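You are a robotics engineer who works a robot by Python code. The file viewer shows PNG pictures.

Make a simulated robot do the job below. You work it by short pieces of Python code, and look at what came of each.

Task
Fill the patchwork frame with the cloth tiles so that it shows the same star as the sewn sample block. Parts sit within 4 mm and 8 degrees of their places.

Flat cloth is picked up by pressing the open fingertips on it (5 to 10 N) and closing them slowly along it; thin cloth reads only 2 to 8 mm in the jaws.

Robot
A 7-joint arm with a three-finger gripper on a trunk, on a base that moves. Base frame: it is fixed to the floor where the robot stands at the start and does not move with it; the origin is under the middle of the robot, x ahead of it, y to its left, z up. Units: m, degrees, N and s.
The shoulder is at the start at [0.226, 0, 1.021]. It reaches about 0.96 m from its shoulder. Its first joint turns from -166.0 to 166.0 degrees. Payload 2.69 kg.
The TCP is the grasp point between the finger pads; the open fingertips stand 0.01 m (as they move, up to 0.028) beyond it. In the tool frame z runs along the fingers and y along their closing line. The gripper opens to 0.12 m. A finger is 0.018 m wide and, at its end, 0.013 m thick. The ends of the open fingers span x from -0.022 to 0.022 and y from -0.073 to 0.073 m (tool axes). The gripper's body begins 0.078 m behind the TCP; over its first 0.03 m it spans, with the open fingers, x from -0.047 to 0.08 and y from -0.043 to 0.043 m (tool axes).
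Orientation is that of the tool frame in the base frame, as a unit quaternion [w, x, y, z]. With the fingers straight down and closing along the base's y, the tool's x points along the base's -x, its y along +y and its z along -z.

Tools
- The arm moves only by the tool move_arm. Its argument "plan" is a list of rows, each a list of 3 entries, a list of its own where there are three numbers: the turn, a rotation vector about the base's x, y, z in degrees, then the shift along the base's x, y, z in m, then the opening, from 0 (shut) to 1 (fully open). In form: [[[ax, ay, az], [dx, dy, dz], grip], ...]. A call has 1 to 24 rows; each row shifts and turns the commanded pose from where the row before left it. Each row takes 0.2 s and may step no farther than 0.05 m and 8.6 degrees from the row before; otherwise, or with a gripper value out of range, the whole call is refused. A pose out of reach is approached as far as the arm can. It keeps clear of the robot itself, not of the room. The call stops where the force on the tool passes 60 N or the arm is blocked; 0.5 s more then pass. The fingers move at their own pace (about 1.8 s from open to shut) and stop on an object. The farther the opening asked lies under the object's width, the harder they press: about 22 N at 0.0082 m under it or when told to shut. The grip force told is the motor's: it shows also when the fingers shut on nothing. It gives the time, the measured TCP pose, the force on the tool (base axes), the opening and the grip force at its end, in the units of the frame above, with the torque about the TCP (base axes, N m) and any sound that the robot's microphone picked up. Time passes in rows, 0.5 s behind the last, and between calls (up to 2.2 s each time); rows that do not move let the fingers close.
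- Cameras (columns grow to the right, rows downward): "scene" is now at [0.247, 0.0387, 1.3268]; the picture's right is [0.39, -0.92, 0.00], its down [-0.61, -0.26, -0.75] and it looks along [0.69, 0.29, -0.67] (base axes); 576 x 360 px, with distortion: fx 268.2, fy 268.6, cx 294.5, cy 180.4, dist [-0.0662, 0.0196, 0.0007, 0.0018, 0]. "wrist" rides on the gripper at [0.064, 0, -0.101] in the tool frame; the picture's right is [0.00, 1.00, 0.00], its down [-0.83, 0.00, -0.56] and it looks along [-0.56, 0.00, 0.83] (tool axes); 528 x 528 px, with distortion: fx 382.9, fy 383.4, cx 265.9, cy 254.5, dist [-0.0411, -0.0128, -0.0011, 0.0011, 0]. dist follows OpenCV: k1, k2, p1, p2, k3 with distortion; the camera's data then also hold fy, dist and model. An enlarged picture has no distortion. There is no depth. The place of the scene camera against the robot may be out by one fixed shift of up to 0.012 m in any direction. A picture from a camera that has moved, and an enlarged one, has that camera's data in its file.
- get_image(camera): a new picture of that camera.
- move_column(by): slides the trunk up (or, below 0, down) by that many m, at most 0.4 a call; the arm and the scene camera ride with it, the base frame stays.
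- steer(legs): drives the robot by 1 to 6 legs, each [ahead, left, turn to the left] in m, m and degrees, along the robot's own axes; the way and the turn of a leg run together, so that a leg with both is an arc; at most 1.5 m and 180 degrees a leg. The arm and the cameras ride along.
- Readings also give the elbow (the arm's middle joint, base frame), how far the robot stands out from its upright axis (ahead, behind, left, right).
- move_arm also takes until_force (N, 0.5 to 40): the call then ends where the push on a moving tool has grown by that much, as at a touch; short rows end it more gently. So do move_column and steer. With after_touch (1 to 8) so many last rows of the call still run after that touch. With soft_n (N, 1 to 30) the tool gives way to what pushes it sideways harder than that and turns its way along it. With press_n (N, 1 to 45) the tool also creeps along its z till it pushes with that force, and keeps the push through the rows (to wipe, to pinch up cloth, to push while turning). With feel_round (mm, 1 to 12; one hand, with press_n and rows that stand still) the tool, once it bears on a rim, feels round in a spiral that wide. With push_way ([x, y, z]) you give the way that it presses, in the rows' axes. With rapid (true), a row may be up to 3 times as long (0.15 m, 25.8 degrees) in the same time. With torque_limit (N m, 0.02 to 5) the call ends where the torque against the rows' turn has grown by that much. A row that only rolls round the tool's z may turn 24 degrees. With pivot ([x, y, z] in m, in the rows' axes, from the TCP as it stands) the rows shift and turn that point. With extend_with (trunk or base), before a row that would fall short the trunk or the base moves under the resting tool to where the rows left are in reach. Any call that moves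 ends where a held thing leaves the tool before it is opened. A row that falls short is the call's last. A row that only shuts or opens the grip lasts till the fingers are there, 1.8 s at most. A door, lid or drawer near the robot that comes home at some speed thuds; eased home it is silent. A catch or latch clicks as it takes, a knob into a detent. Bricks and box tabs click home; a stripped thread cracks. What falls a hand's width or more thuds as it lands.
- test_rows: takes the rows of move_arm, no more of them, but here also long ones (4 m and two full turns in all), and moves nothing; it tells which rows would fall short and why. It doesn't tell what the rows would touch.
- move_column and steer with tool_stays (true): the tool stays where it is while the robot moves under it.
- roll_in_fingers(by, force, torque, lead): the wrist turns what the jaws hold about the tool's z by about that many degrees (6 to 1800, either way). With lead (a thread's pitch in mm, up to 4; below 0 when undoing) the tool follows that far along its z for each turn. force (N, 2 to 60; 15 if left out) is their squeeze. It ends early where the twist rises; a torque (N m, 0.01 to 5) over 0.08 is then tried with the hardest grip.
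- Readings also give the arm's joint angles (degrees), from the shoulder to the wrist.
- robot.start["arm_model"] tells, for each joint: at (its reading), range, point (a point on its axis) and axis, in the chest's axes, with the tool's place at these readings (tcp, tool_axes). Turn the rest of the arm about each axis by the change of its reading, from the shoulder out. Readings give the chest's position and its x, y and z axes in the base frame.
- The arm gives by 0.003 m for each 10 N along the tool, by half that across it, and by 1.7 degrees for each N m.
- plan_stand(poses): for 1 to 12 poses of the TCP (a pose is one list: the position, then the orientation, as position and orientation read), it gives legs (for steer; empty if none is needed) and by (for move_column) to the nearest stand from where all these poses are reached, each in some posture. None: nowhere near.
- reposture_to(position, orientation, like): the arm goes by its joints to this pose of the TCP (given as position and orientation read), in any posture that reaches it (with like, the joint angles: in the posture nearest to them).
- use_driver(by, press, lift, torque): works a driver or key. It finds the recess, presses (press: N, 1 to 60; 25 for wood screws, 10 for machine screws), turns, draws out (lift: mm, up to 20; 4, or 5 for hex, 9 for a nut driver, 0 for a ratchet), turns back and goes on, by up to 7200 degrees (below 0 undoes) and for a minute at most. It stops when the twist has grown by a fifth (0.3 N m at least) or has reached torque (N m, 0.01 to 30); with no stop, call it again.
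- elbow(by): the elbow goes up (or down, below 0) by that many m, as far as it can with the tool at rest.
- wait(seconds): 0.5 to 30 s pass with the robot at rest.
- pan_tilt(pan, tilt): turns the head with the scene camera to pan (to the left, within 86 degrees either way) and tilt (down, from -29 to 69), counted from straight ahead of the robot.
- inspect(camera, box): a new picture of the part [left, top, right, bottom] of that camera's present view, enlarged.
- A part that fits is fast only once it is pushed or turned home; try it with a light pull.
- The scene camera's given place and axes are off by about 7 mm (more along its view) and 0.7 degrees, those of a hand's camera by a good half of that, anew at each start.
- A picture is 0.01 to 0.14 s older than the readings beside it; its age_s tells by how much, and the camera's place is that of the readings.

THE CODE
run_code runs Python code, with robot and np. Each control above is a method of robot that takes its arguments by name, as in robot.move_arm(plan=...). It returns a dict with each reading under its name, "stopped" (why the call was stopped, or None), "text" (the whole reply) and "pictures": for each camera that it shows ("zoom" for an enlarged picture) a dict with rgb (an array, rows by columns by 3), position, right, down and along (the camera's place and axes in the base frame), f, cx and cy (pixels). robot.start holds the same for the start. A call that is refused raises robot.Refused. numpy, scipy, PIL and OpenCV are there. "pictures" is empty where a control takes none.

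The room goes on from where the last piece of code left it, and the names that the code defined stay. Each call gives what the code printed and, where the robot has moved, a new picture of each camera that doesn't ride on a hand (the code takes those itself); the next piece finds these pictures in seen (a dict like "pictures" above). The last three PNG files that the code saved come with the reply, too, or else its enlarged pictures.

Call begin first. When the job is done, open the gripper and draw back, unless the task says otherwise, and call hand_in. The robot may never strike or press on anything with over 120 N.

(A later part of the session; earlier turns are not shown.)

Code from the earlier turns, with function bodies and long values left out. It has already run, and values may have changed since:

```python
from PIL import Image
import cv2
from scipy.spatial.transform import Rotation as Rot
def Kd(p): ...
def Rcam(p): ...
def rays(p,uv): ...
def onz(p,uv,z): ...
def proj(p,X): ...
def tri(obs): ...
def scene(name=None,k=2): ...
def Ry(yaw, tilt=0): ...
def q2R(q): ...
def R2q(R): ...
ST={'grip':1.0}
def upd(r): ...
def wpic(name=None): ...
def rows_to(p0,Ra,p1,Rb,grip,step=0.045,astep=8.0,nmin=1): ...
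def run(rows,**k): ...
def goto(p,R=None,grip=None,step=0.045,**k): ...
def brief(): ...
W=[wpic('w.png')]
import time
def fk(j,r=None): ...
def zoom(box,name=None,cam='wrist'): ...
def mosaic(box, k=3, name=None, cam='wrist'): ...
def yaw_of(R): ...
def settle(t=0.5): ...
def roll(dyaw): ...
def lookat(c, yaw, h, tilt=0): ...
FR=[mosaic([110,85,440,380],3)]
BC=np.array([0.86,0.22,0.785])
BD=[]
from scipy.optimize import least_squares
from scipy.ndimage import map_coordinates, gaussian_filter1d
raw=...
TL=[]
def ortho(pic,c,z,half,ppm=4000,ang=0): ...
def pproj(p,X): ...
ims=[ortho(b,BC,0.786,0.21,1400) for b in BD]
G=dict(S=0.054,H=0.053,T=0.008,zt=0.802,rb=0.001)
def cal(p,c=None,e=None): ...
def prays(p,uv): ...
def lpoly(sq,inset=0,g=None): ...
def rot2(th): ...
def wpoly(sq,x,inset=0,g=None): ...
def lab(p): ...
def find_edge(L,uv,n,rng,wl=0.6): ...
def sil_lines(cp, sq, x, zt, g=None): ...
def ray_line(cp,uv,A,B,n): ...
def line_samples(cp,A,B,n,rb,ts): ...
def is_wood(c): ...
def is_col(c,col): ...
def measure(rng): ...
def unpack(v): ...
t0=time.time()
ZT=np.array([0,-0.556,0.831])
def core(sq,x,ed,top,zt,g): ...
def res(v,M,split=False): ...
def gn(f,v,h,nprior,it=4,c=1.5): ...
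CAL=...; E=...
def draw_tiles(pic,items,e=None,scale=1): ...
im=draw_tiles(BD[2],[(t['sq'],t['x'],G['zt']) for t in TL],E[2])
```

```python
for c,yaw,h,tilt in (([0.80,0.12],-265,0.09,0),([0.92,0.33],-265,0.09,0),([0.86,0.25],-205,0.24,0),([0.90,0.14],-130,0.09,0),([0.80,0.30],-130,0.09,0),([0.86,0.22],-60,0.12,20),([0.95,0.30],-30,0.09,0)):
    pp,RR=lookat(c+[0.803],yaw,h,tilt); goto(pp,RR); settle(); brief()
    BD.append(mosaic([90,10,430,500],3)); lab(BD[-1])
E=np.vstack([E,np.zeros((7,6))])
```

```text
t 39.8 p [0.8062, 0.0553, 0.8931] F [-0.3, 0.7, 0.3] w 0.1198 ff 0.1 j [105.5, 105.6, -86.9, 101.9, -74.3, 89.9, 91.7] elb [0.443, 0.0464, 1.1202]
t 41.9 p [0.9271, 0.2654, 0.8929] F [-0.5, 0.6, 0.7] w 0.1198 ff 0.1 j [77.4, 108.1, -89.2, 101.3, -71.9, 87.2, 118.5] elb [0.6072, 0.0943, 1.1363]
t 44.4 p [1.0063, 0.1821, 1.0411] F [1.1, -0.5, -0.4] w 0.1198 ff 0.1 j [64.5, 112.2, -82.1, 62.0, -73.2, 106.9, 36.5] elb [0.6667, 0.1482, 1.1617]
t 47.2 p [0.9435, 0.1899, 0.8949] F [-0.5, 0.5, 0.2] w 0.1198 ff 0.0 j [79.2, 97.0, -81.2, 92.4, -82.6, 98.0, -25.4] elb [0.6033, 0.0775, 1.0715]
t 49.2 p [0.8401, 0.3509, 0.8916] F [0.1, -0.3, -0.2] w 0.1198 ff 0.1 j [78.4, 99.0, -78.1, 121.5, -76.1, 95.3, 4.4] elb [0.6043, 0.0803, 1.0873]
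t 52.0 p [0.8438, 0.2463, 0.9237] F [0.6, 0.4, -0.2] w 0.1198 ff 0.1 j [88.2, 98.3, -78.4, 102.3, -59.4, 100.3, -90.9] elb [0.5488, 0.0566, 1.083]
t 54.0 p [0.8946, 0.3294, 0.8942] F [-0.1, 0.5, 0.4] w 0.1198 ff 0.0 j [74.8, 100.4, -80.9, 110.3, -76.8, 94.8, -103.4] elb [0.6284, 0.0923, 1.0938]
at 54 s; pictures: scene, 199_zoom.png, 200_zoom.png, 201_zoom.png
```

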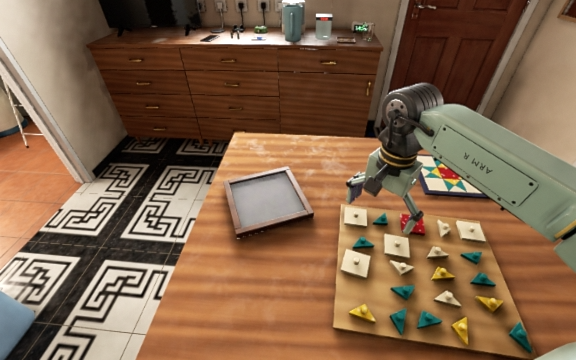

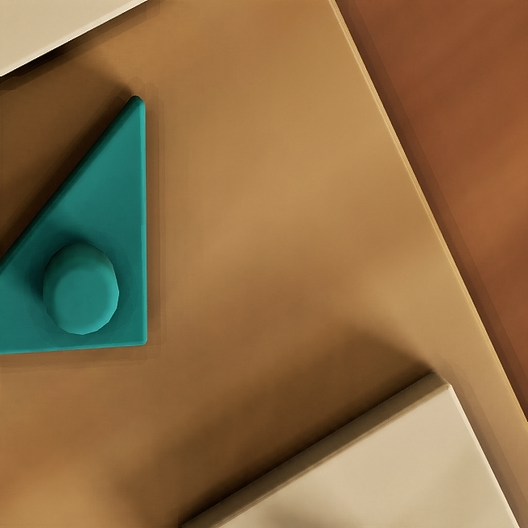

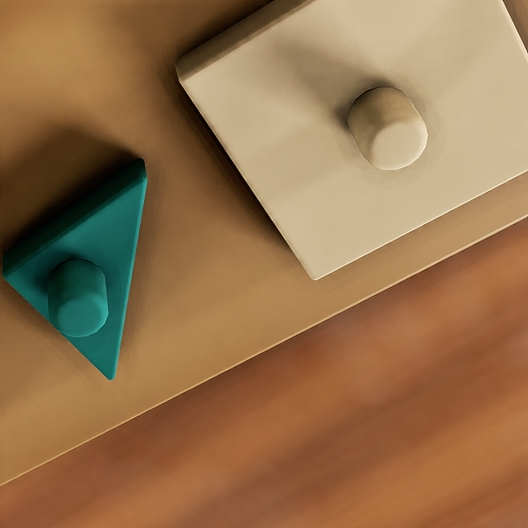

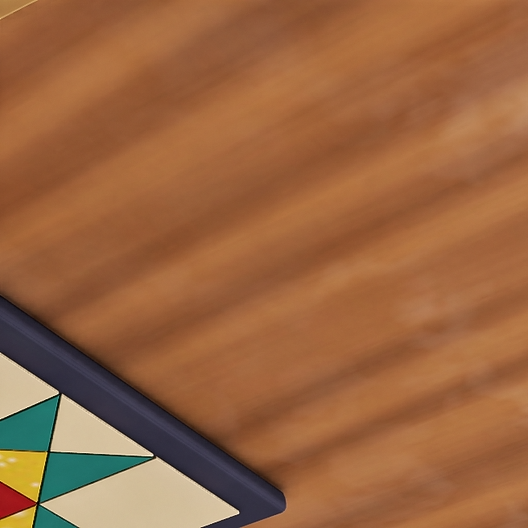

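```python
for rng in (16,8,5,4):
    M=measure(rng)
    v0=np.r_[CAL,G['S'],G['H'],G['T'],G['zt'],G['rb'],E.ravel(),np.array([t['x'] for t in TL]).ravel()]
    sc=np.r_[[1e-6]*(11+E.size),[1e-6,1e-6,1e-3]*len(TL)]
    v,f=gn(lambda v:res(v,M),v0,sc,8+E.size,it=1)
    CAL,g,E,xs=unpack(v); G.update(g)
    for t,x in zip(TL,xs): t['x']=x.copy()
    print(rng,len(M),'med',np.median(abs(f))*0.2,CAL*1000,{k:round(float(v*1000),2) for k,v in G.items()})
print(E*1000)
```

```text
16 491 med 0.03588312680505112 [ 0.0006 -0.5837 -0.3685 -0.2717  2.1474  0.4332] {'S': 55.14, 'H': 54.28, 'T': 9.42, 'zt': 803.15, 'rb': 1.39}
8 484 med 0.03304316704668352 [ 0.0397 -0.6605 -0.4211 -0.2133  2.0275  0.5596] {'S': 55.19, 'H': 54.32, 'T': 9.38, 'zt': 802.92, 'rb': 1.34}
5 479 med 0.03139705056312 [ 0.0458 -0.7014 -0.4491 -0.1885  2.019   0.5788] {'S': 55.22, 'H': 54.35, 'T': 9.33, 'zt': 802.79, 'rb': 1.3}
4 478 med 0.031172045593322897 [ 0.0467 -0.7186 -0.4608 -0.1824  2.0155  0.5869] {'S': 55.24, 'H': 54.36, 'T': 9.33, 'zt': 802.75, 'rb': 1.3}
[[-0.3706  0.1883  0.7398  1.3011  0.3629  0.0302]
 [ 0.3968 -0.1148  0.9444 -0.4674 -0.2198  0.117 ]
 [-0.3582  0.6233  0.5069  0.1738 -0.3603 -1.2959]
 [ 0.4429 -0.2268 -1.4491 -1.111  -0.6437 -0.3232]
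 [-0.5777  0.0975 -0.3005  0.0501  0.6359 -0.4215]
 [-0.0495  0.7504  0.8153  0.309  -0.1211  0.7775]
 [ 0.6705 -0.0005 -0.6325  0.8863  0.7298  0.5487]
 [ 0.4437 -0.2549 -1.0407  0.2064  0.2763  1.5001]
 [ 0.0562 -0.8687  0.8207  0.1668  0.7873  0.7647]
 [-0.2154  0.5015 -0.0998  0.9812 -0.2528 -1.109 ]
 [-0.4385 -0.6952 -0.3045 -0.8044 -0.2769 -1.0738]]
at 54 s; pictures: none, as the robot has not moved
```

```python
F1,F2,F3=[cal(FR[i]) for i in (1,2,3)]
def tri2(obs):
    A=np.zeros((3,3));b=np.zeros(3);L=[]
    for p,uv in obs:
        d=prays(p,[uv])[0];d/=np.linalg.norm(d);M=np.eye(3)-np.outer(d,d);A+=M;b+=M@p['position'];L.append((M,np.array(p['position'])))
    X=np.linalg.solve(A,b)
    return X,[round(float(np.linalg.norm(M@(X-o))),4) for M,o in L]
def pz(p,uv,z):
    r=prays(p,uv); o=np.array(p['position']); return o+r*((z-o[2])/r[:,2])[:,None]
print('outer top far right',tri2([(F1,(249,885)),(F2,(720,978)),(F3,(1135,765))]))
print('outer top near right',tri2([(F1,(35,86)),(F2,(22,720)),(F3,(465,1017))]))
print('floor far right',tri2([(F1,(301,825)),(F2,(705,910)),(F3,(1040,730))]))
print('floor near right',tri2([(F2,(117,688)),(F3,(484,949))]))
print(pz(F1,[(35,86),(249,885),(999,885),(1206,91)],0.803))
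print(pz(F1,[(165,181),(301,825),(943,828),(1079,184)],0.794))
```

```text
outer top far right (array([1.0983, 0.5912, 0.8061]), [0.0006, 0.0008, 0.0003])
outer top near right (array([0.9335, 0.4749, 0.8063]), [0.0006, 0.0008, 0.0003])
floor far right (array([1.076 , 0.5949, 0.7994]), [0.0014, 0.0016, 0.0009])
floor near right (array([0.938 , 0.4968, 0.799 ]), [0.0, 0.0])
[[0.9357 0.4739 0.803 ]
 [1.1029 0.5921 0.803 ]
 [0.9844 0.7592 0.803 ]
 [0.8177 0.6411 0.803 ]]
[[0.9419 0.4973 0.794 ]
 [1.0835 0.5957 0.794 ]
 [0.9829 0.7395 0.794 ]
 [0.8416 0.6392 0.794 ]]
at 54 s; pictures: none, as the robot has not moved
```

```python
FM=dict(x=np.array([0.9585,0.616,35.3]),a=0.0848,b=0.1012,zr=0.8062,zf=0.799,rb=0.001)
def frame_lines(cp,fm):
    out=[]; Rm=rot2(fm['x'][2]); c=fm['x'][:2]; rb=fm['rb']
    for k in range(4):
        n=Rm@rot2(90*k)@[1,0]; t=np.array([-n[1],n[0]]); d=(cp['position'][:2]-c)@n
        def ln(h,z,sg): return np.r_[c+n*h-t*fm['a'],z],np.r_[c+n*h+t*fm['a'],z],np.r_[sg*n,0]
        out.append(('out',k,d<fm['b']-0.01)+ln(fm['b']-rb,fm['zr']-rb,1)+(rb,))
        out.append(('in',k,d>fm['a']+0.003)+ln(fm['a']+rb,fm['zr']-rb,-1)+(rb,))
        out.append(('fl',k,d<fm['a']-0.02)+ln(fm['a'],fm['zf'],-1)+(0,))
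    return out
def fmeasure(pics,Es,fm,rng):
    M=[]
    for k,b in enumerate(pics):
        cp=cal(b,CAL,Es[k])
        for i,(kind,side,vis,A,B,n,rb) in enumerate(frame_lines(cp,fm)):
            if not vis: continue
            X,uv,nn=line_samples(cp,A,B,n,rb,np.linspace(0.05,0.95,30))
            q,s,ci,co=find_edge(lab(b),uv,nn,rng)
            ok=(s>1.5)&(ci[:,2]>-3)&(co[:,2]>-3)
            if ok.sum()>5: M.append((k,i,q[ok]))
    return M
def funp(v): return dict(x=v[:3],a=v[3],b=v[4],zr=v[5],zf=v[6],rb=0.001),v[7:].reshape(-1,6)
def fres(v,M,split=False):
    fm,e=funp(v); cps=[cal(b,CAL,e[k]) for k,b in enumerate(FR)]; Ls=[frame_lines(cp,fm) for cp in cps]; out=[]
    for k,i,q in M:
        kind,side,vis,A,B,n,rb=Ls[k][i]; out.append((ray_line(cps[k],q,A,B,n)-rb)/0.0003)
    if split: return out
    return np.concatenate(out+[(e[:,:3]/0.0005).ravel(),(e[:,3:]/0.001).ravel()])
EF=np.zeros((4,6))
for rng in (10,6,4,3):
    M=fmeasure(FR,EF,FM,rng)
    v0=np.r_[FM['x'],FM['a'],FM['b'],FM['zr'],FM['zf'],EF.ravel()]
    v,f=gn(lambda v:fres(v,M),v0,np.r_[1e-6,1e-6,1e-3,[1e-6]*(4+EF.size)],EF.size,it=2)
    FM,EF=funp(v); print(FM,np.median(abs(f))*0.3)
print(EF*1000)
for (k,i,q),o in zip(M,fres(v,M,True)): print(k,['out','in','fl'][i%3],i//3,len(q),round(np.median(o)*0.3,2),end=' | ')
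cp=cal(FR[1],CAL,EF[1]); im=FR[1]['rgb'].copy()
for h,z in ((FM['a'],FM['zr']),(FM['a'],FM['zf']),(FM['b'],FM['zr'])):
    P=np.array([[1,1],[1,-1],[-1,-1],[-1,1]])*h@rot2(FM['x'][2]).T+FM['x'][:2]
    cv2.polylines(im,[np.round(pproj(cp,np.c_[P,[z]*4])*16).astype(np.int32)],True,(0,255,0),1,cv2.LINE_AA,4)
Image.fromarray(np.vstack([np.hstack([im[50:300,0:400],im[50:300,850:1250]]),np.hstack([im[680:930,100:500],im[680:930,750:1150]])])).save('a.png')
```

```text
{'x': array([ 0.9589,  0.6158, 35.2493]), 'a': np.float64(0.08537938763883948), 'b': np.float64(0.10113385164167674), 'zr': np.float64(0.8062811570232075), 'zf': np.float64(0.7986771888745788), 'rb': 0.001} 0.09090111264780347
{'x': array([ 0.9585,  0.6157, 35.2579]), 'a': np.float64(0.0853304549757702), 'b': np.float64(0.10066756975636018), 'zr': np.float64(0.80695320716658), 'zf': np.float64(0.7988202507039526), 'rb': 0.001} 0.08601249883097446
{'x': array([ 0.9587,  0.6157, 35.243 ]), 'a': np.float64(0.08537381527913741), 'b': np.float64(0.10106992616288649), 'zr': np.float64(0.8063138726059752), 'zf': np.float64(0.798557651533686), 'rb': 0.001} 0.07662533650629817
{'x': array([ 0.9588,  0.6157, 35.2407]), 'a': np.float64(0.08538991524786173), 'b': np.float64(0.10120833049591366), 'zr': np.float64(0.8060595147977384), 'zf': np.float64(0.7984251557002394), 'rb': 0.001} 0.0718367358764138
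[[-0.5889 -0.5437  0.6897 -0.5389 -0.2793 -0.1259]
 [-0.0244  0.4469 -0.131  -0.4271  0.1045 -0.7425]
 [ 1.151   0.1766  0.316   0.8553 -0.434   0.1409]
 [-0.5377 -0.0798 -0.8747  0.1631 -2.746   0.9989]]
0 out 0 30 0.01 | 0 fl 0 17 0.01 | 0 out 1 27 0.15 | 0 fl 1 30 0.16 | 0 in 2 30 0.04 | 0 out 3 24 -0.25 | 0 fl 3 30 -0.01 | 1 out 0 30 -0.01 | 1 fl 0 21 -0.05 | 1 out 1 28 0.13 | 1 fl 1 30 0.14 | 1 in 2 30 -0.02 | 1 out 3 28 -0.2 | 1 fl 3 30 -0.08 | 2 out 0 30 0.03 | 2 fl 0 26 0.06 | 2 in 1 30 -0.04 | 2 out 2 23 -0.22 | 2 fl 2 30 -0.04 | 2 out 3 30 0.03 | 2 fl 3 30 -0.05 | 3 in 0 30 -0.09 | 3 in 1 29 0.11 | 3 out 2 24 -0.05 | 3 fl 2 28 -0.18 | 3 out 3 30 -0.05 | 3 fl 3 30 0.07 |
at 54 s; pictures: a.png
```

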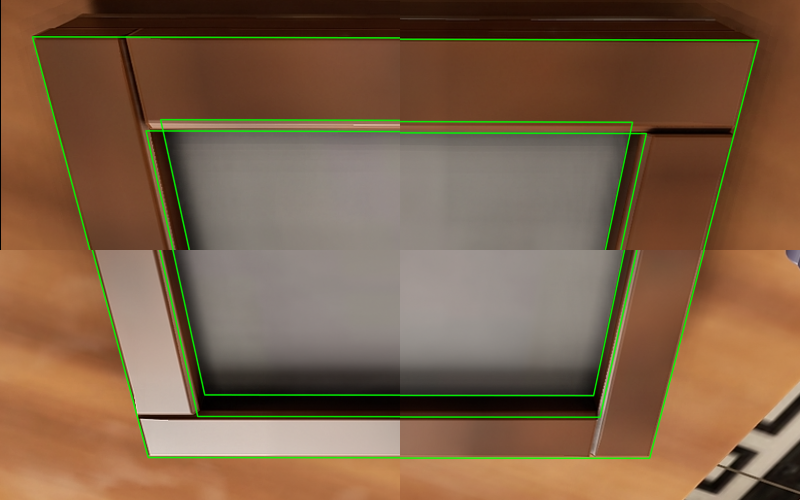

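```python
print(tri2([(cal(BD[0],CAL,E[0]),(620,785)),(cal(BD[2],CAL,E[2]),(958,906))]), TL[10]['x'])
def knob_overlay(k,i,r=0.007,h=0.016,sc=3):
    cp=cal(BD[k],CAL,E[k]); x=TL[i]['x']; a=np.linspace(0,2*np.pi,60)
    c=pproj(cp,[np.r_[x[:2],G['zt']+h/2]])[0].astype(int); o=c-65
    im=cv2.resize(BD[k]['rgb'][o[1]:o[1]+130,o[0]:o[0]+130],None,fx=sc,fy=sc,interpolation=cv2.INTER_CUBIC)
    for z in (0,h):
        uv=(pproj(cp,np.c_[x[0]+r*np.cos(a),x[1]+r*np.sin(a),np.full(60,G['zt']+z)])-o+0.5)*sc-0.5
        for u in uv[::2]: cv2.circle(im,tuple(np.round(u).astype(int)),1,(255,0,255),-1)
    return im
Image.fromarray(np.vstack([np.hstack([knob_overlay(2,i) for i in (4,7,14)]),np.hstack([knob_overlay(0,i) for i in (7,17,16)])])).save('a.png')
r=goto(ST['p'],grip=0.2); r=run([[[0,0,0],[0,0,0],0.2]]); brief()
w=wpic('w.png')
z=zoom([330,170,480,300],'c.png',cam='scene')
```

```text
(array([0.8398, 0.1756, 0.8141]), [0.0001, 0.0001]) [ 0.8367  0.1744 18.2312]
t 55.8 p [0.8946, 0.3294, 0.8942] F [-0.7, 1.2, -0.7] w 0.0243 ff 0.0 j [74.8, 100.4, -80.9, 110.3, -76.8, 94.8, -103.4] elb [0.6284, 0.0923, 1.0938]
at 56 s; pictures: scene, a.png, w.png, c.png
```

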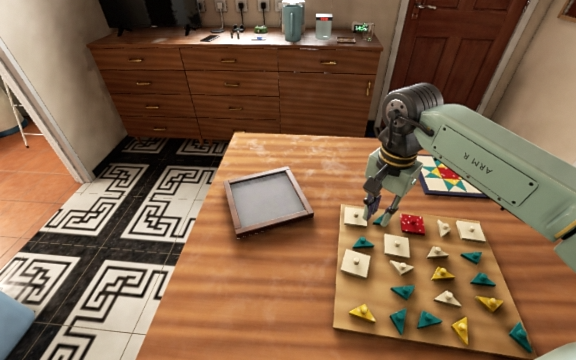

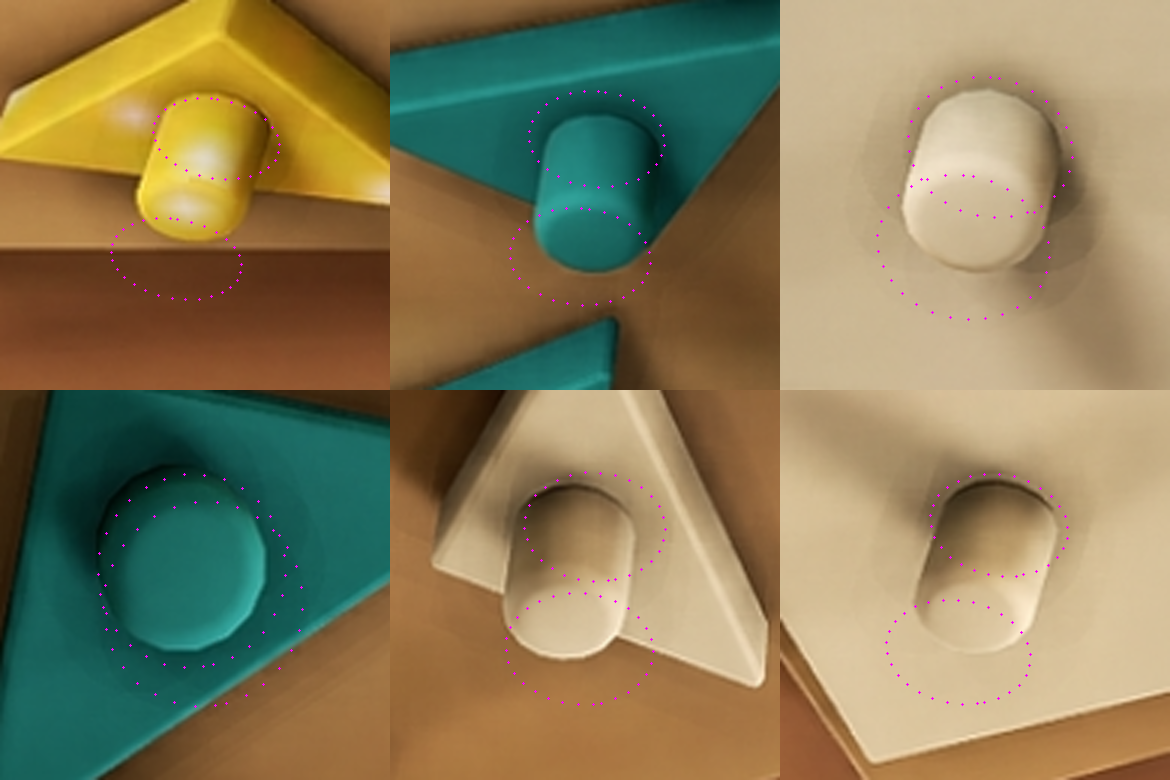

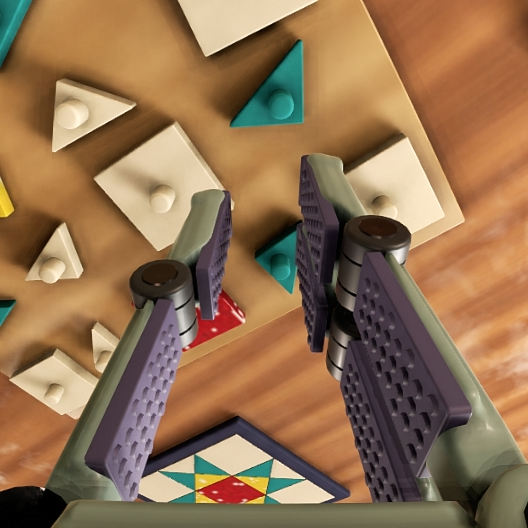

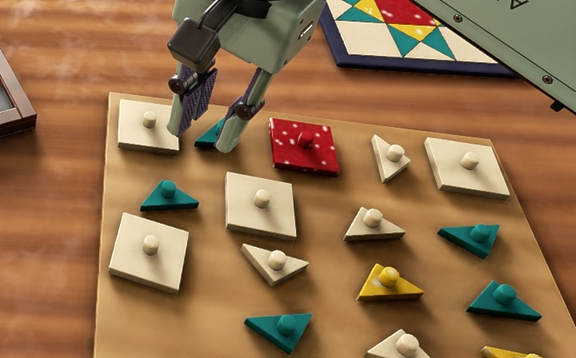

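```python
KN=dict(r=0.0062,h=0.012,o=0.0022,rb=0.0015)
def knob_xy(sq,x,kn=None):
    kn=kn or KN
    return x[:2]+(0 if sq else rot2(x[2])@[kn['o'],0])
def knob_sil(cp,c,zt,kn):
    a=np.linspace(0,2*np.pi,72,endpoint=False); pts=[]
    prof=[(kn['r'],0)]+[(kn['r']-kn['rb']+kn['rb']*np.cos(b),kn['h']-kn['rb']+kn['rb']*np.sin(b)) for b in np.linspace(0,np.pi/2,4)]
    X=np.vstack([np.c_[c[0]+r*np.cos(a),c[1]+r*np.sin(a),np.full(72,zt+z)] for r,z in prof])
    return pproj(cp,X)
DIRS=np.c_[np.cos(np.arange(24)*np.pi/12),np.sin(np.arange(24)*np.pi/12)]
cps=[cal(b,CAL,E[k]) for k,b in enumerate(BD)]
for it,rng in enumerate((6,4,3)):
    KM=[]
    for k,cp in enumerate(cps):
        for i,t in enumerate(TL):
            if t['col'] not in('cream','teal'): continue
            U=knob_sil(cp,knob_xy(t['sq'],t['x']),G['zt'],KN); j=(U@DIRS.T).argmax(0)
            q,s,ci,co=find_edge(BD[k]['lab'],U[j],DIRS,rng,1.0); ok=(s>2)&is_col(ci,t['col'])
            if ok.sum()>10: KM.append((k,i,ok,(q*DIRS).sum(1)))
    def kres(v):
        kn=dict(r=v[0],h=v[1],o=v[2],rb=v[3])
        return np.concatenate([((knob_sil(cps[k],knob_xy(TL[i]['sq'],TL[i]['x'],kn),G['zt'],kn)@DIRS.T).max(0)-m)[ok] for k,i,ok,m in KM])
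    v,f=gn(kres,np.array([KN[k] for k in('r','h','o','rb')]),np.full(4,1e-6),0,2,0.7); KN=dict(zip(('r','h','o','rb'),v)); print(len(KM),v*1000,np.median(abs(f)))
def go_exact(p,R,n=2,tol=0.0004,**k):
    goto(p,R,**k); settle()
    for i in range(n):
        if np.linalg.norm(ST['p']-p)<tol and Rot.from_matrix(R@ST['R'].T).magnitude()<0.003: break
        goto(p,R); settle()
goto([0.92,0.45,0.90],Ry(0)); 
go_exact(np.r_[FM['x'][:2],0.85],Ry(35.2-90),grip=0.11); brief()
r=upd(robot.move_arm(plan=[[[0,0,0],[0,0,-0.002],0.11]]*18,until_force=2.0)); print(r['text'])
settle(); brief(); print(ST['r']['mean force'])
w=wpic('w.png')
```

```text
126 [ 5.9119 11.831   2.1822  1.8615] 0.29971368177385216
125 [ 5.9112 11.8097  2.1819  1.8289] 0.2838516323168818
125 [ 5.9127 11.8147  2.1809  1.8384] 0.2768481823763045
t 61.3 p [0.9587, 0.6155, 0.8491] F [0.0, 0.0, 0.2] w 0.0131 ff 0.0 j [31.6, 100.6, -91.5, 88.8, -79.3, 88.7, -58.7] elb [0.7855, 0.2968, 1.0859]
time_s: 64.9
position: [0.9587, 0.6154, 0.824]
orientation: [-0.001, 0.458, 0.889, 0.001]
force: [0.2, -1.5, -0.1]
wrist_torque: [-0.04, -0.01, 0.03]
width: 0.0131
finger_force: 0.1
joint angles: [31.7, 98.8, -93.4, 89.4, -81.1, 86.7, -58.3]
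elbow: [0.7881, 0.2967, 1.0768]
joints allow a turn about the tool's z of: [240.0, -110.0]
trunk travel left (down, up): [-0.598, 0.015]
robot x, y, heading: [0.2198, 0.3556, 9.9]
stands out: [0.822, 0.306, 0.306, 0.306]
chest position: [0.3449, 0.3795, 1.0215]
chest axes: [[0.9851, 0.172, 0.0], [-0.172, 0.9851, 0.0], [0.0, 0.0, 1.0]]
head pan, tilt: [5.0, 42.1]
stopped in row 16: the force on the tool changed by as much as was asked; the commanded pose now lies on the row's line, as far along as the tool got
t 65.4 p [0.9586, 0.6149, 0.8227] F [-0.3, 0.1, -0.4] w 0.0131 ff 0.1 j [31.8, 98.8, -93.4, 89.7, -81.1, 86.7, -58.2] elb [0.7825, 0.2973, 1.0736]
[-0.19, 0.01, 0.06]
at 65 s; pictures: scene, w.png
```

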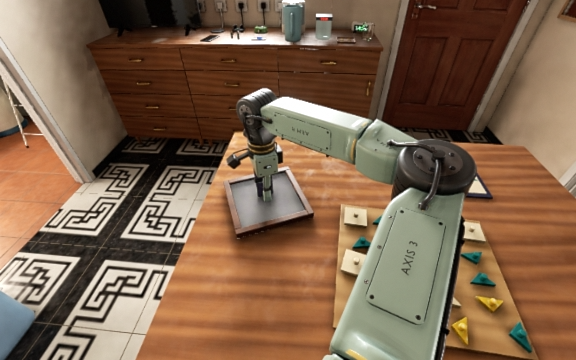

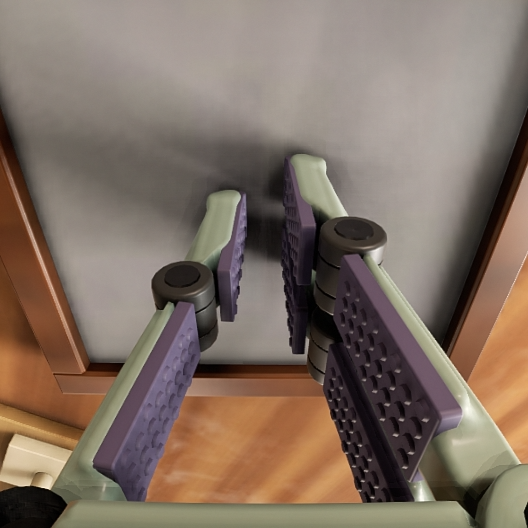

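```python
def step(d,rv=(0,0,0),g=None,hold=0):
    g=ST['grip'] if g is None else g; ST['grip']=g
    return upd(robot.move_arm(plan=[[list(map(float,rv)),list(map(float,d)),g]]+[[[0,0,0],[0,0,0],g]]*hold))
for i in range(8):
    step([0,0,-0.0005]); p1=ST['p'].copy(); r=settle(); print(p1,ST['p'],r['mean force'],r['wrist_torque'])
    if r['mean force'][2]>2.5: break
step([0,0,0.02]); settle(); brief()
```

```text
[0.9584 0.6142 0.8242] [0.9585 0.6142 0.8242] [-0.61, -0.41, 2.46] [-0.04, 0.02, 0.0]
[0.9585 0.6142 0.8242] [0.9584 0.6142 0.8242] [-0.28, 0.11, 2.42] [0.02, 0.01, 0.02]
[0.9584 0.6142 0.8241] [0.9584 0.6142 0.8241] [-0.09, -0.34, 4.6] [-0.03, 0.04, 0.01]
t 69.1 p [0.9582, 0.6161, 0.842] F [0.2, -0.3, 0.1] w 0.0132 ff 0.1 j [31.7, 100.1, -92.1, 89.2, -79.8, 88.0, -58.5] elb [0.7851, 0.2967, 1.0819]
at 69 s; pictures: scene
```

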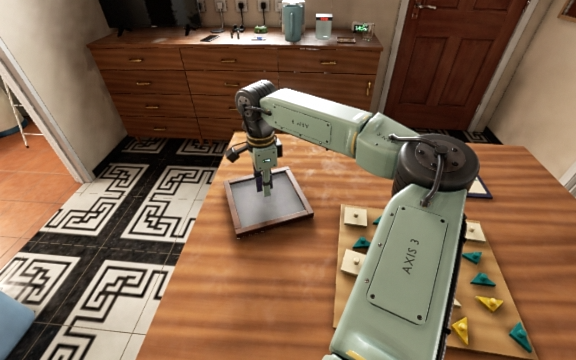

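```python
TIP=0.0254
import os
def blank():
    pass
def shot(k=2):
    return mosaic([6,6,522,522],2) if k==2 else mosaic([6,6,522,522],k)
LM=np.array([(210,192),(247,192),(247,215),(235,322),(218,322),(215,345),(195,352),(148,500),(148,540),(-20,540),(-20,482),(60,482),(155,305),(152,270),(185,260),(205,215)],float)
RM=np.array([(284,157),(322,153),(335,195),(348,217),(386,228),(386,255),(380,265),(490,462),(550,462),(550,540),(358,540),(358,505),(325,385),(308,365),(308,353),(290,353),(281,270)],float)
def fmask(p):
    if 'mask' in p: return p['mask']
    m=np.zeros(p['rgb'].shape[:2],np.uint8); K,d=Kd(p['raw']); dw=(p['width']-0.0131)*1000/2
    def cv(P): return np.round(cv2.undistortPoints(P.reshape(-1,1,2),K,d).reshape(-1,2)*p['f']+[p['cx'],p['cy']]).astype(np.int32)
    for P,sg in ((LM,-1),(RM,1)):
        for kk in (2.6,3.9):
            cv2.fillPoly(m,[cv(P+[sg*dw*kk,0])],1)
    cv2.fillPoly(m,[cv(np.array([(-20,496),(550,496),(550,550),(-20,550)],float))],1)
    m[p['rgb'].max(2)==0]=1
    r=int(round(p['f']/383*3.5)); p['mask']=cv2.dilate(m,cv2.getStructuringElement(cv2.MORPH_ELLIPSE,(2*r+1,2*r+1))); return p['mask']
def find_edge2(L,uv,n,rng,wl=0.7):
    s=np.arange(-rng-4,rng+4.01,0.5); P=uv[:,None,:]+s[None,:,None]*n[:,None,:]; tt=np.c_[-n[:,1],n[:,0]]; prof=0
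    for o in (-2,0,2):
        Q=P+o*tt[:,None,:]
        prof=prof+np.stack([map_coordinates(L[...,k],[Q[...,1],Q[...,0]],order=1,mode='nearest') for k in range(3)],-1)/3
    w=np.array([wl,1,1]); d=gaussian_filter1d(prof,1.3,axis=1,order=1)*w; m=np.linalg.norm(d,axis=2)*2
    away=((gaussian_filter1d(prof,1.3,axis=1)-prof[:,:3].mean(1,keepdims=True))*w*d).sum(2)>0
    mm=m*np.exp(-0.5*(s/(rng*1.2))**2)*np.where(away,1,0.3); mm[:,:8]=0; mm[:,-8:]=0
    i=mm.argmax(1).clip(8,len(s)-9); k=np.arange(len(i))
    a,b,c=m[k,i-1],m[k,i],m[k,i+1]; off=s[i]+0.5*np.clip(0.5*(a-c)/np.minimum(a-2*b+c,-1e-6),-1,1)
    pk=(b>=a)&(b>=c)
    return uv+off[:,None]*n,b*pk,prof[k,i-7],prof[k,i+7]
def occluded(cp,X,objs,skip=None,mg=0.0005):
    # objs: dicts sq,x,z ; does the sight line to X cross a tile or knob?
    o=cp['position']; occ=np.zeros(len(X),bool)
    def at(z): return X[:,:2]+(o[:2]-X[:,:2])*((z-X[:,2])/(o[2]-X[:,2]))[:,None]
    for t in objs:
        if np.linalg.norm(X[:,:2]-t['x'][:2],axis=1).min()>0.09: continue
        kc=knob_xy(t['sq'],t['x'])
        for z in t['z']+np.linspace(0,KN['h'],5):
            occ|=(np.linalg.norm(at(z)-kc,axis=1)<KN['r']+0.0012)&(z>X[:,2])
        if t is skip: continue
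        P=wpoly(t['sq'],t['x']); T=np.roll(P,-1,0)-P; N=np.c_[T[:,1],-T[:,0]]/np.linalg.norm(T,axis=1)[:,None]
        for z in t['z']-np.linspace(0.0005,G['T'],5):
            occ|=((((at(z)[:,None,:]-P)*N).sum(2)).max(1)<mg)&(z>X[:,2]+0.0015)
    return occ
def in_frame(xy,m=0): return np.abs((np.atleast_2d(xy)-FM['x'][:2])@rot2(FM['x'][2])).max(1)<FM['a']+m
def vis_ok(p,uv):
    m=fmask(p); u=np.round(uv).astype(int); ok=(u[:,0]>8)&(u[:,1]>8)&(u[:,0]<m.shape[1]-9)&(u[:,1]<m.shape[0]-9)
    ok[ok]=m[u[ok,1],u[ok,0]]==0; return ok
def collect(p,cp,objs,frame,rng,use):
    M=[]; L=lab(p)
    for t in use:
        if (np.r_[t['x'][:2],t['z']]-cp['position'])@cp['along']<0.06 or np.linalg.norm(t['x'][:2]-cp['position'][:2])>0.24: continue
        for e,(A,B,n,top) in enumerate(sil_lines(cp,t['sq'],t['x'],t['z'])):
            X,uv,nn=line_samples(cp,A,B,n,G['rb'],np.linspace(0.04,0.96,28 if t.get('free') else 12))
            ok=vis_ok(p,uv)
            if ok.sum()<2: continue
            ok&=~occluded(cp,X,objs,t)
            if ok.sum()<2: continue
            q,s,ci,co=find_edge2(L,uv[ok],nn[ok],rng); g=(s>1.5)&is_col(ci,t['col'])
            if g.sum()>=2: M.append(('t',t,e,top,q[g]))
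    if frame:
        for kind,side,vis,A,B,n,rb in frame_lines(cp,FM):
            if not vis: continue
            X,uv,nn=line_samples(cp,A,B,n,rb,np.linspace(0.02,0.98,50))
            ok=vis_ok(p,uv)&((X-cp['position'])@cp['along']>0.05)
            if ok.sum()<3: continue
            ok&=~occluded(cp,X,objs,mg=0.001 if kind=='fl' else 0.0)
            if ok.sum()<3: continue
            q,s,ci,co=find_edge2(L,uv[ok],nn[ok],rng); g=(s>1.2)
            if g.sum()>=3: M.append(('f',(A,B,n,rb),kind,side,q[g]))
    return M
def fit_view(p,statics,frees=(),frame=False,rngs=(12,7,4,3),e0=None):
    # frees: dict(sq,col,x,z, sig=(xy,th,z), ride=True if it rides with the camera)
    frees=[dict(f,free=True) for f in frees]; base=cal(p); c0=base['position']
    x0=[np.r_[f['x'],f['z']] for f in frees]; v=np.zeros(6+4*len(frees))
    if e0 is not None: v[:6]=e0
    def setv(v):
        Re=Rot.from_rotvec(v[3:6]).as_matrix()
        for j,f in enumerate(frees):
            y=x0[j]+v[6+4*j:10+4*j]
            if f.get('ride'):
                P=c0+v[:3]+Re@(y[[0,1,3]]-c0); y=np.array([P[0],P[1],y[2]+np.degrees(v[5]),P[2]])
            f['x']=y[:3]; f['z']=y[3]
        return cal(p,CAL,v[:6])
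    sig=np.r_[[0.001]*3,[0.0025]*3,np.array([[f['sig'][0],f['sig'][0],f['sig'][1],f['sig'][2]] for f in frees]).ravel()]
    def rs(v,M,split=False):
        cp=setv(v); out=[]
        for m in M:
            if m[0]=='t':
                t=m[1]; A,B,n=core(t['sq'],t['x'],m[2],m[3],t['z'],G); out.append((ray_line(cp,m[4],A,B,n)-G['rb'])/(0.00015 if m[3] else 0.0003)/t.get('w',1))
            else:
                A,B,n,rb=m[1]; out.append((ray_line(cp,m[4],A,B,n)-rb)/0.00025)
        return out if split else np.concatenate(out+[v/sig])
    objs=list(statics)+frees
    for it,rng in enumerate(rngs):
        cp=setv(v); use=objs if (not frame or it>0) else frees
        M=collect(p,cp,objs,frame,rng,use)
        v,f=gn(lambda v:rs(v,M),v,sig*1e-3,len(v),it=1,c=1.0)
    o=rs(v,M,True); cp=setv(v); Re=Rot.from_rotvec(v[3:6]).as_matrix()
    tR=Rcam(base)@Rot.from_rotvec(-CAL[3:6]).as_matrix()@RCT.T
    tp=np.array(p['position'])-tR@PCT
    return dict(p=p,cp=cp,e=v[:6],d=v[6:].reshape(-1,4),frees=frees,objs=objs,M=M,o=o,frame=frame,tp=c0+v[:3]+Re@(tp-c0),tR=Re@tR,
                med=float(np.median(np.abs(np.concatenate(o)))) if o else 9,n=sum(len(a) for a in o))
# nominal camera in tool axes, averaged over the pictures so far
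allp=BD+FR
RCT=Rot.from_matrix(np.array([p['tR'].T@Rcam(p) for p in allp])).mean().as_matrix(); PCT=np.mean([p['tR'].T@(p['position']-p['tp']) for p in allp],0)
print(RCT,PCT)
def show(F,name='a.png',crop=None,sc=1):
    p=F['p']; im=p['rgb'].copy(); cp=F['cp']
    for t in F['objs']:
        if (np.r_[t['x'][:2],t['z']]-cp['position'])@cp['along']<0.05: continue
        if not t.get('free'): continue
        P=wpoly(t['sq'],t['x']); uv=pproj(cp,np.c_[P,np.full(len(P),t['z'])])
        cv2.polylines(im,[np.round(uv*16).astype(np.int32)],True,(255,0,255),1,cv2.LINE_AA,4)
    for m,o in zip(F['M'],F['o']):
        for q,r in zip(m[4],o): cv2.circle(im,tuple(np.round(q).astype(int)),1,(0,255,0) if abs(r)<1.5 else (0,80,255),-1)
    if crop: im=im[crop[1]:crop[3],crop[0]:crop[2]]
    if sc!=1: im=cv2.resize(im,None,fx=sc,fy=sc,interpolation=cv2.INTER_AREA)
    if name: Image.fromarray(im).save(name)
    return im
t0=time.time(); p=shot(); t1=time.time(); F=fit_view(p,[],[],True); print(t1-t0,time.time()-t1,F['e']*1000,F['tp'],p['tp'],F['med'],F['n'],yaw_of(F['tR']),F['tR'][:,2]); show(F,sc=0.7);
```

```text
[[ 0.0044 -0.8314 -0.5557]
 [ 1.      0.0037  0.0024]
 [ 0.0001 -0.5557  0.8314]] [ 0.0645  0.0003 -0.1016]
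6.033125638961792 0.09245944023132324 [ 0.4924  1.115  -0.276   1.5748 -1.5076  1.4078] [0.96   0.615  0.8416] [0.9582 0.6161 0.842 ] 0.2570729410654701 132 -54.40075156350036 [ 0.0007  0.0028 -1.    ]
at 69 s; pictures: a.png
```

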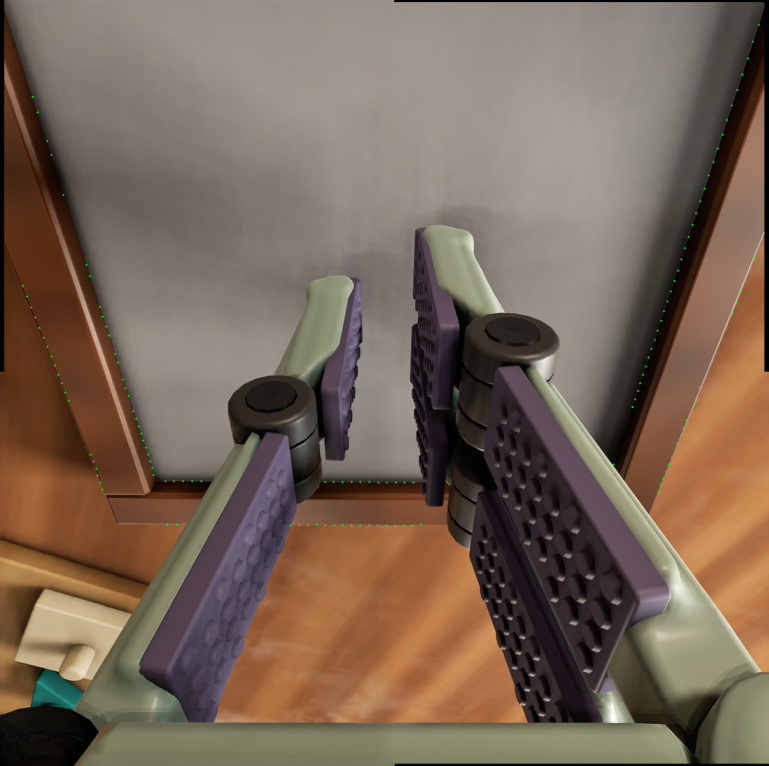

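```python
ims=[];Zs=[]
for g in (0.18,0.135,0.085):
    step([0,0,0],g=g); settle(); z=zoom([180,135,356,311]); Zs.append(z); ims.append(z['rgb'][30:400,40:500]); print(ST['r']['width'],ST['p'],z['f'],z['cx'],z['cy'])
    L=cv2.cvtColor(z['rgb'],cv2.COLOR_RGB2Lab).astype(int); m=((L[...,1]<125)&(L[...,0]>70)).astype(np.uint8); m=cv2.morphologyEx(m,cv2.MORPH_OPEN,np.ones((3,3)))
    for sl in (slice(0,260),slice(260,528)):
        ys,xs=np.nonzero(m[:,sl]); print('  top',ys.min(), xs[ys<ys.min()+6].mean()+sl.start)
Image.fromarray(np.hstack(ims)).save('a.png')
```

```text
0.0211 [0.9581 0.6161 0.842 ] 1141.7 257.9 358.4
  top 164 112.74324324324324
  top 58 399.9554655870445
0.0159 [0.9581 0.6161 0.842 ] 1141.7 257.9 358.4
  top 165 134.6340206185567
  top 58 377.83902439024394
0.01 [0.9581 0.6161 0.842 ] 1141.7 257.9 358.4
  top 168 159.0229007633588
  top 60 351.68548387096774
at 72 s; pictures: scene, a.png
```

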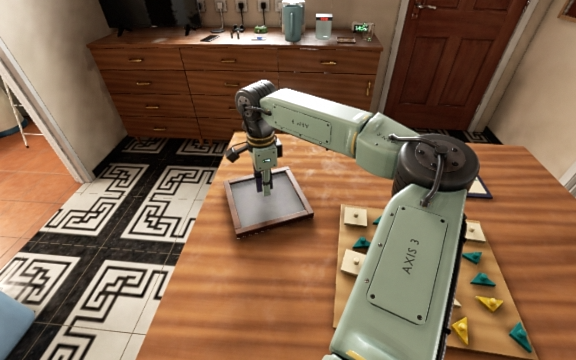

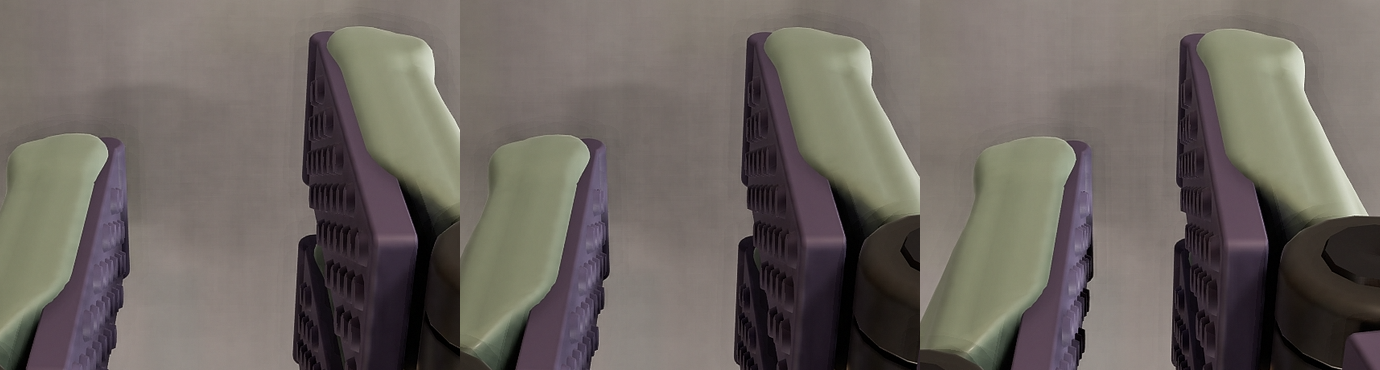

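```python
for t in TL: t['z']=G['zt']; t['on']='board'
ZP=FM['zf']+G['T']   # top of a laid tile
def l2w(u,v,th): return np.r_[FM['x'][:2]+rot2(FM['x'][2])@[u,v],th+FM['x'][2]]
def w2l(x): return np.r_[(x[:2]-FM['x'][:2])@rot2(FM['x'][2]),x[2]-FM['x'][2]]
SL={}
for n,(a,b) in dict(FR=(1,-1),FL=(1,1),NL=(-1,1),NR=(-1,-1)).items(): SL[n]=dict(sq=True,col='cream',l=np.array([a*0.05667,b*0.05667,0]))
SL['C']=dict(sq=True,col='red',l=np.zeros(3))
for n,d in dict(F=0,L=90,N=180,R=270).items():
    for m,(dd,col) in dict(y=(0,'yellow'),c=(180,'cream'),t1=(90,'teal'),t2=(270,'teal')).items():
        c=rot2(d)@[0.0565,0]-rot2(d+dd)@[0.01883,0]; SL[n+m]=dict(sq=False,col=col,l=np.r_[c,(d+dd)%360])
def board(excl=None): return [t for t in TL if t['on']=='board' and t is not excl]
def laid(excl=None): return [t for t in TL if t['on']=='frame' and t is not excl]
def wrap(a,m=360): return (a+m/2)%m-m/2
CUR={'yaw':-54.8}
def travel(p,yaw,grip=None,zs=0.885):
    if grip is not None: ST['grip']=grip
    g=ST['grip']; p0=ST['p'].copy(); rows=[]
    y0=CUR['yaw']+wrap(yaw_of(ST['R'])-CUR['yaw']); dy=yaw-y0
    a=np.r_[p0[:2],max(zs,p0[2])]; b=np.r_[p[:2],max(zs,p[2])]
    if a[2]-p0[2]>0.001: rows+=rows_to(p0,ST['R'],a,Ry(y0),g,step=0.02)
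    else: rows+=rows_to(p0,ST['R'],a,Ry(y0),g)
    n=int(max(1,np.ceil(np.linalg.norm(b-a)/0.04),np.ceil(abs(dy)/8.4)))
    rows+=[[[0,0,dy/n],((b-a)/n).tolist(),g]]*n
    r=run(rows); CUR['yaw']=yaw
    if r['stopped'] or 'short' in r['text']: print(r['text']); raise RuntimeError('travel')
    r=goto(p,Ry(yaw),step=0.015); settle()
    if r['stopped'] or np.linalg.norm(ST['p']-p)>0.004: print(r['text']); raise RuntimeError('travel2')
def servo(F,p,R,**k):
    rows=rows_to(F['tp'],F['tR'],p,R,ST['grip'],step=0.006)
    r=run(rows,**k); settle(); return r
def rep(F,tag=''):
    print(tag,'tp',F['tp'],'yaw %.2f'%yaw_of(F['tR']),'tilt',np.degrees(F['tR'][:2,2]).round(2),'e',(F['e']*1000).round(1),'med %.2f n %d'%(F['med'],F['n']))
t=TL[20]; yaw=wrap(t['x'][2],90)-90; print(t,yaw)
kp=knob_xy(t['sq'],t['x'])
travel(np.r_[kp,0.848],yaw,grip=0.18); brief()
F=fit_view(shot(),board()); rep(F); print('want',kp,yaw)
for i in range(2):
    servo(F,np.r_[kp,0.846],Ry(yaw)); F=fit_view(shot(),board()); rep(F)
show(F,sc=0.7);
```

```text
{'col': 'cream', 'sq': True, 'x': array([0.9535, 0.3708, 4.9402]), 'z': np.float64(0.8027521815341737), 'on': 'board'} -85.05975039384286
t 76.3 p [0.9554, 0.3712, 0.8488] F [0.8, -0.9, -0.8] w 0.0212 ff 0.0 j [63.2, 101.6, -90.5, 100.1, -78.7, 87.6, -48.7] elb [0.6814, 0.1355, 1.0945]
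 tp [0.9564 0.3712 0.8488] yaw -84.79 tilt [-0.04 -0.13] e [ 1.   0.6 -0.8 -0.2  0.4  0.9] med 0.15 n 167
want [0.9535 0.3708] -85.05975039384286
 tp [0.9533 0.3705 0.8462] yaw -84.80 tilt [-0.05 -0.15] e [ 0.4 -0.7 -1.4 -0.1 -0.7 -0. ] med 0.16 n 178
 tp [0.9533 0.3705 0.8452] yaw -85.30 tilt [-0.05 -0.15] e [ 1.7  0.5 -0.4 -0.1  2.1  1.2] med 0.16 n 178
at 78 s; pictures: scene, a.png
```

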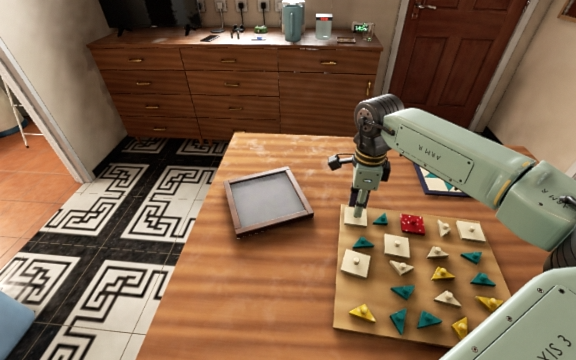

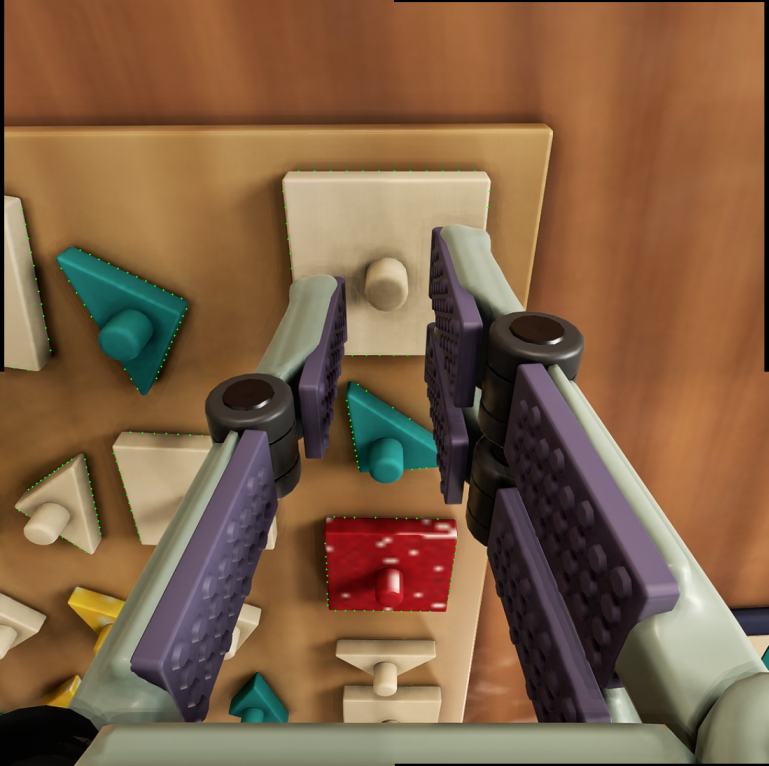

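```python
servo(F,np.r_[kp,G['zt']+0.0278],Ry(yaw)); brief(); print(ST['r']['mean force'])
F=fit_view(shot(),board()); rep(F)
show(F,'a.png',crop=(300,150,800,650));
```

```text
t 79.8 p [0.9514, 0.3719, 0.8314] F [0.5, 0.5, 0.4] w 0.0212 ff 0.1 j [63.4, 100.5, -92.0, 101.1, -80.1, 86.1, -47.6] elb [0.6816, 0.1317, 1.084]
[0.09, -0.06, -0.11]
 tp [0.9539 0.3714 0.8309] yaw -85.29 tilt [-0.03 -0.14] e [ 0.8  0.7 -1.1 -0.4 -1.1  0. ] med 0.17 n 162
at 80 s; pictures: scene, a.png
```

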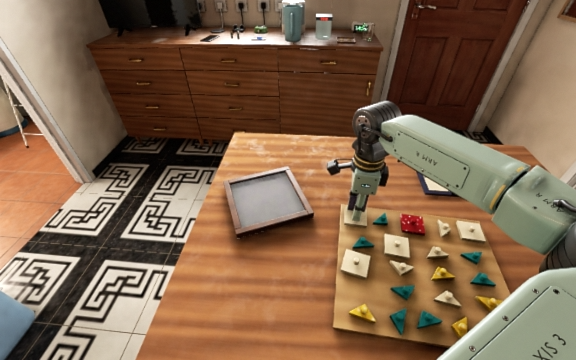

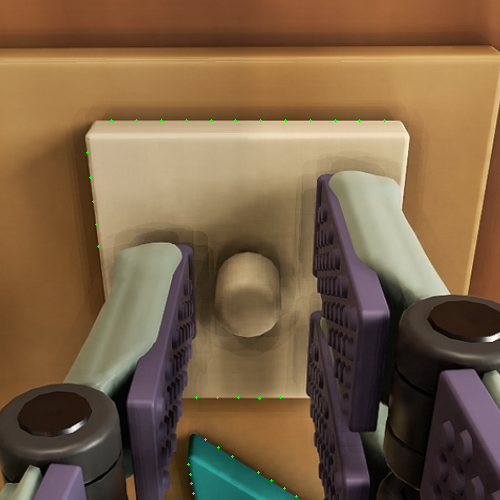

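```python
def inhand(F,f):
    # tile pose in tool axes: knob xyz (mm) and turn
    k=np.r_[knob_xy(f['sq'],f['x']),f['z']]; return np.r_[F['tR'].T@(k-F['tp'])*1000,wrap(f['x'][2]-yaw_of(F['tR']))]
print('before',inhand(F,t))
step([0,0,0],g=0.02); settle(); brief(); print(ST['r']['mean force'])
F=fit_view(shot(),board(t),[dict(t,sig=(0.002,5,0.0005))]); rep(F); print(F['d'],inhand(F,F['frees'][0]))
a=show(F,None,crop=(300,150,800,650))
h=F['frees'][0]; tp0=F['tp']
run([[[0,0,0],[0,0,0.005],ST['grip']]]*3); settle(); brief()
F=fit_view(shot(),board(t),[dict(h,z=h['z']+0.015,sig=(0.002,5,0.002))]); rep(F); print(F['d'],inhand(F,F['frees'][0]))
b=show(F,None,crop=(300,150,800,650))
Image.fromarray(np.hstack([a,b])).save('a.png')
```

```text
before [-0.4609 -0.4776 28.1038 90.2352]
t 81.4 p [0.9514, 0.3719, 0.8314] F [-0.2, -0.3, 0.5] w 0.0097 ff 18.8 j [63.4, 100.5, -92.0, 101.1, -80.1, 86.2, -47.6] elb [0.6816, 0.1317, 1.084]
[-0.47, 0.02, -0.03]
 tp [0.9539 0.3713 0.8309] yaw -85.31 tilt [-0.04 -0.12] e [ 0.9  0.7 -1.   0.1 -1.2 -0.3] med 0.10 n 198
[[ 0.0015 -0.     -1.7132  0.0002]] [-0.5517  1.0652 27.9148 88.5334]
t 83.0 p [0.9527, 0.3708, 0.8466] F [-0.7, -0.2, -0.3] w 0.0097 ff 18.5 j [63.5, 101.5, -90.8, 100.7, -78.9, 87.2, -48.0] elb [0.6801, 0.1348, 1.0931]
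 tp [0.9539 0.3702 0.8455] yaw -85.29 tilt [-0.04 -0.14] e [ 0.9 -0.4  1.  -0.4  0.2  0.3] med 0.13 n 202
[[-0.     -0.0011 -0.0457 -0.0004]] [-0.5348  1.0694 27.8927 88.4727]
at 83 s; pictures: scene, a.png
```

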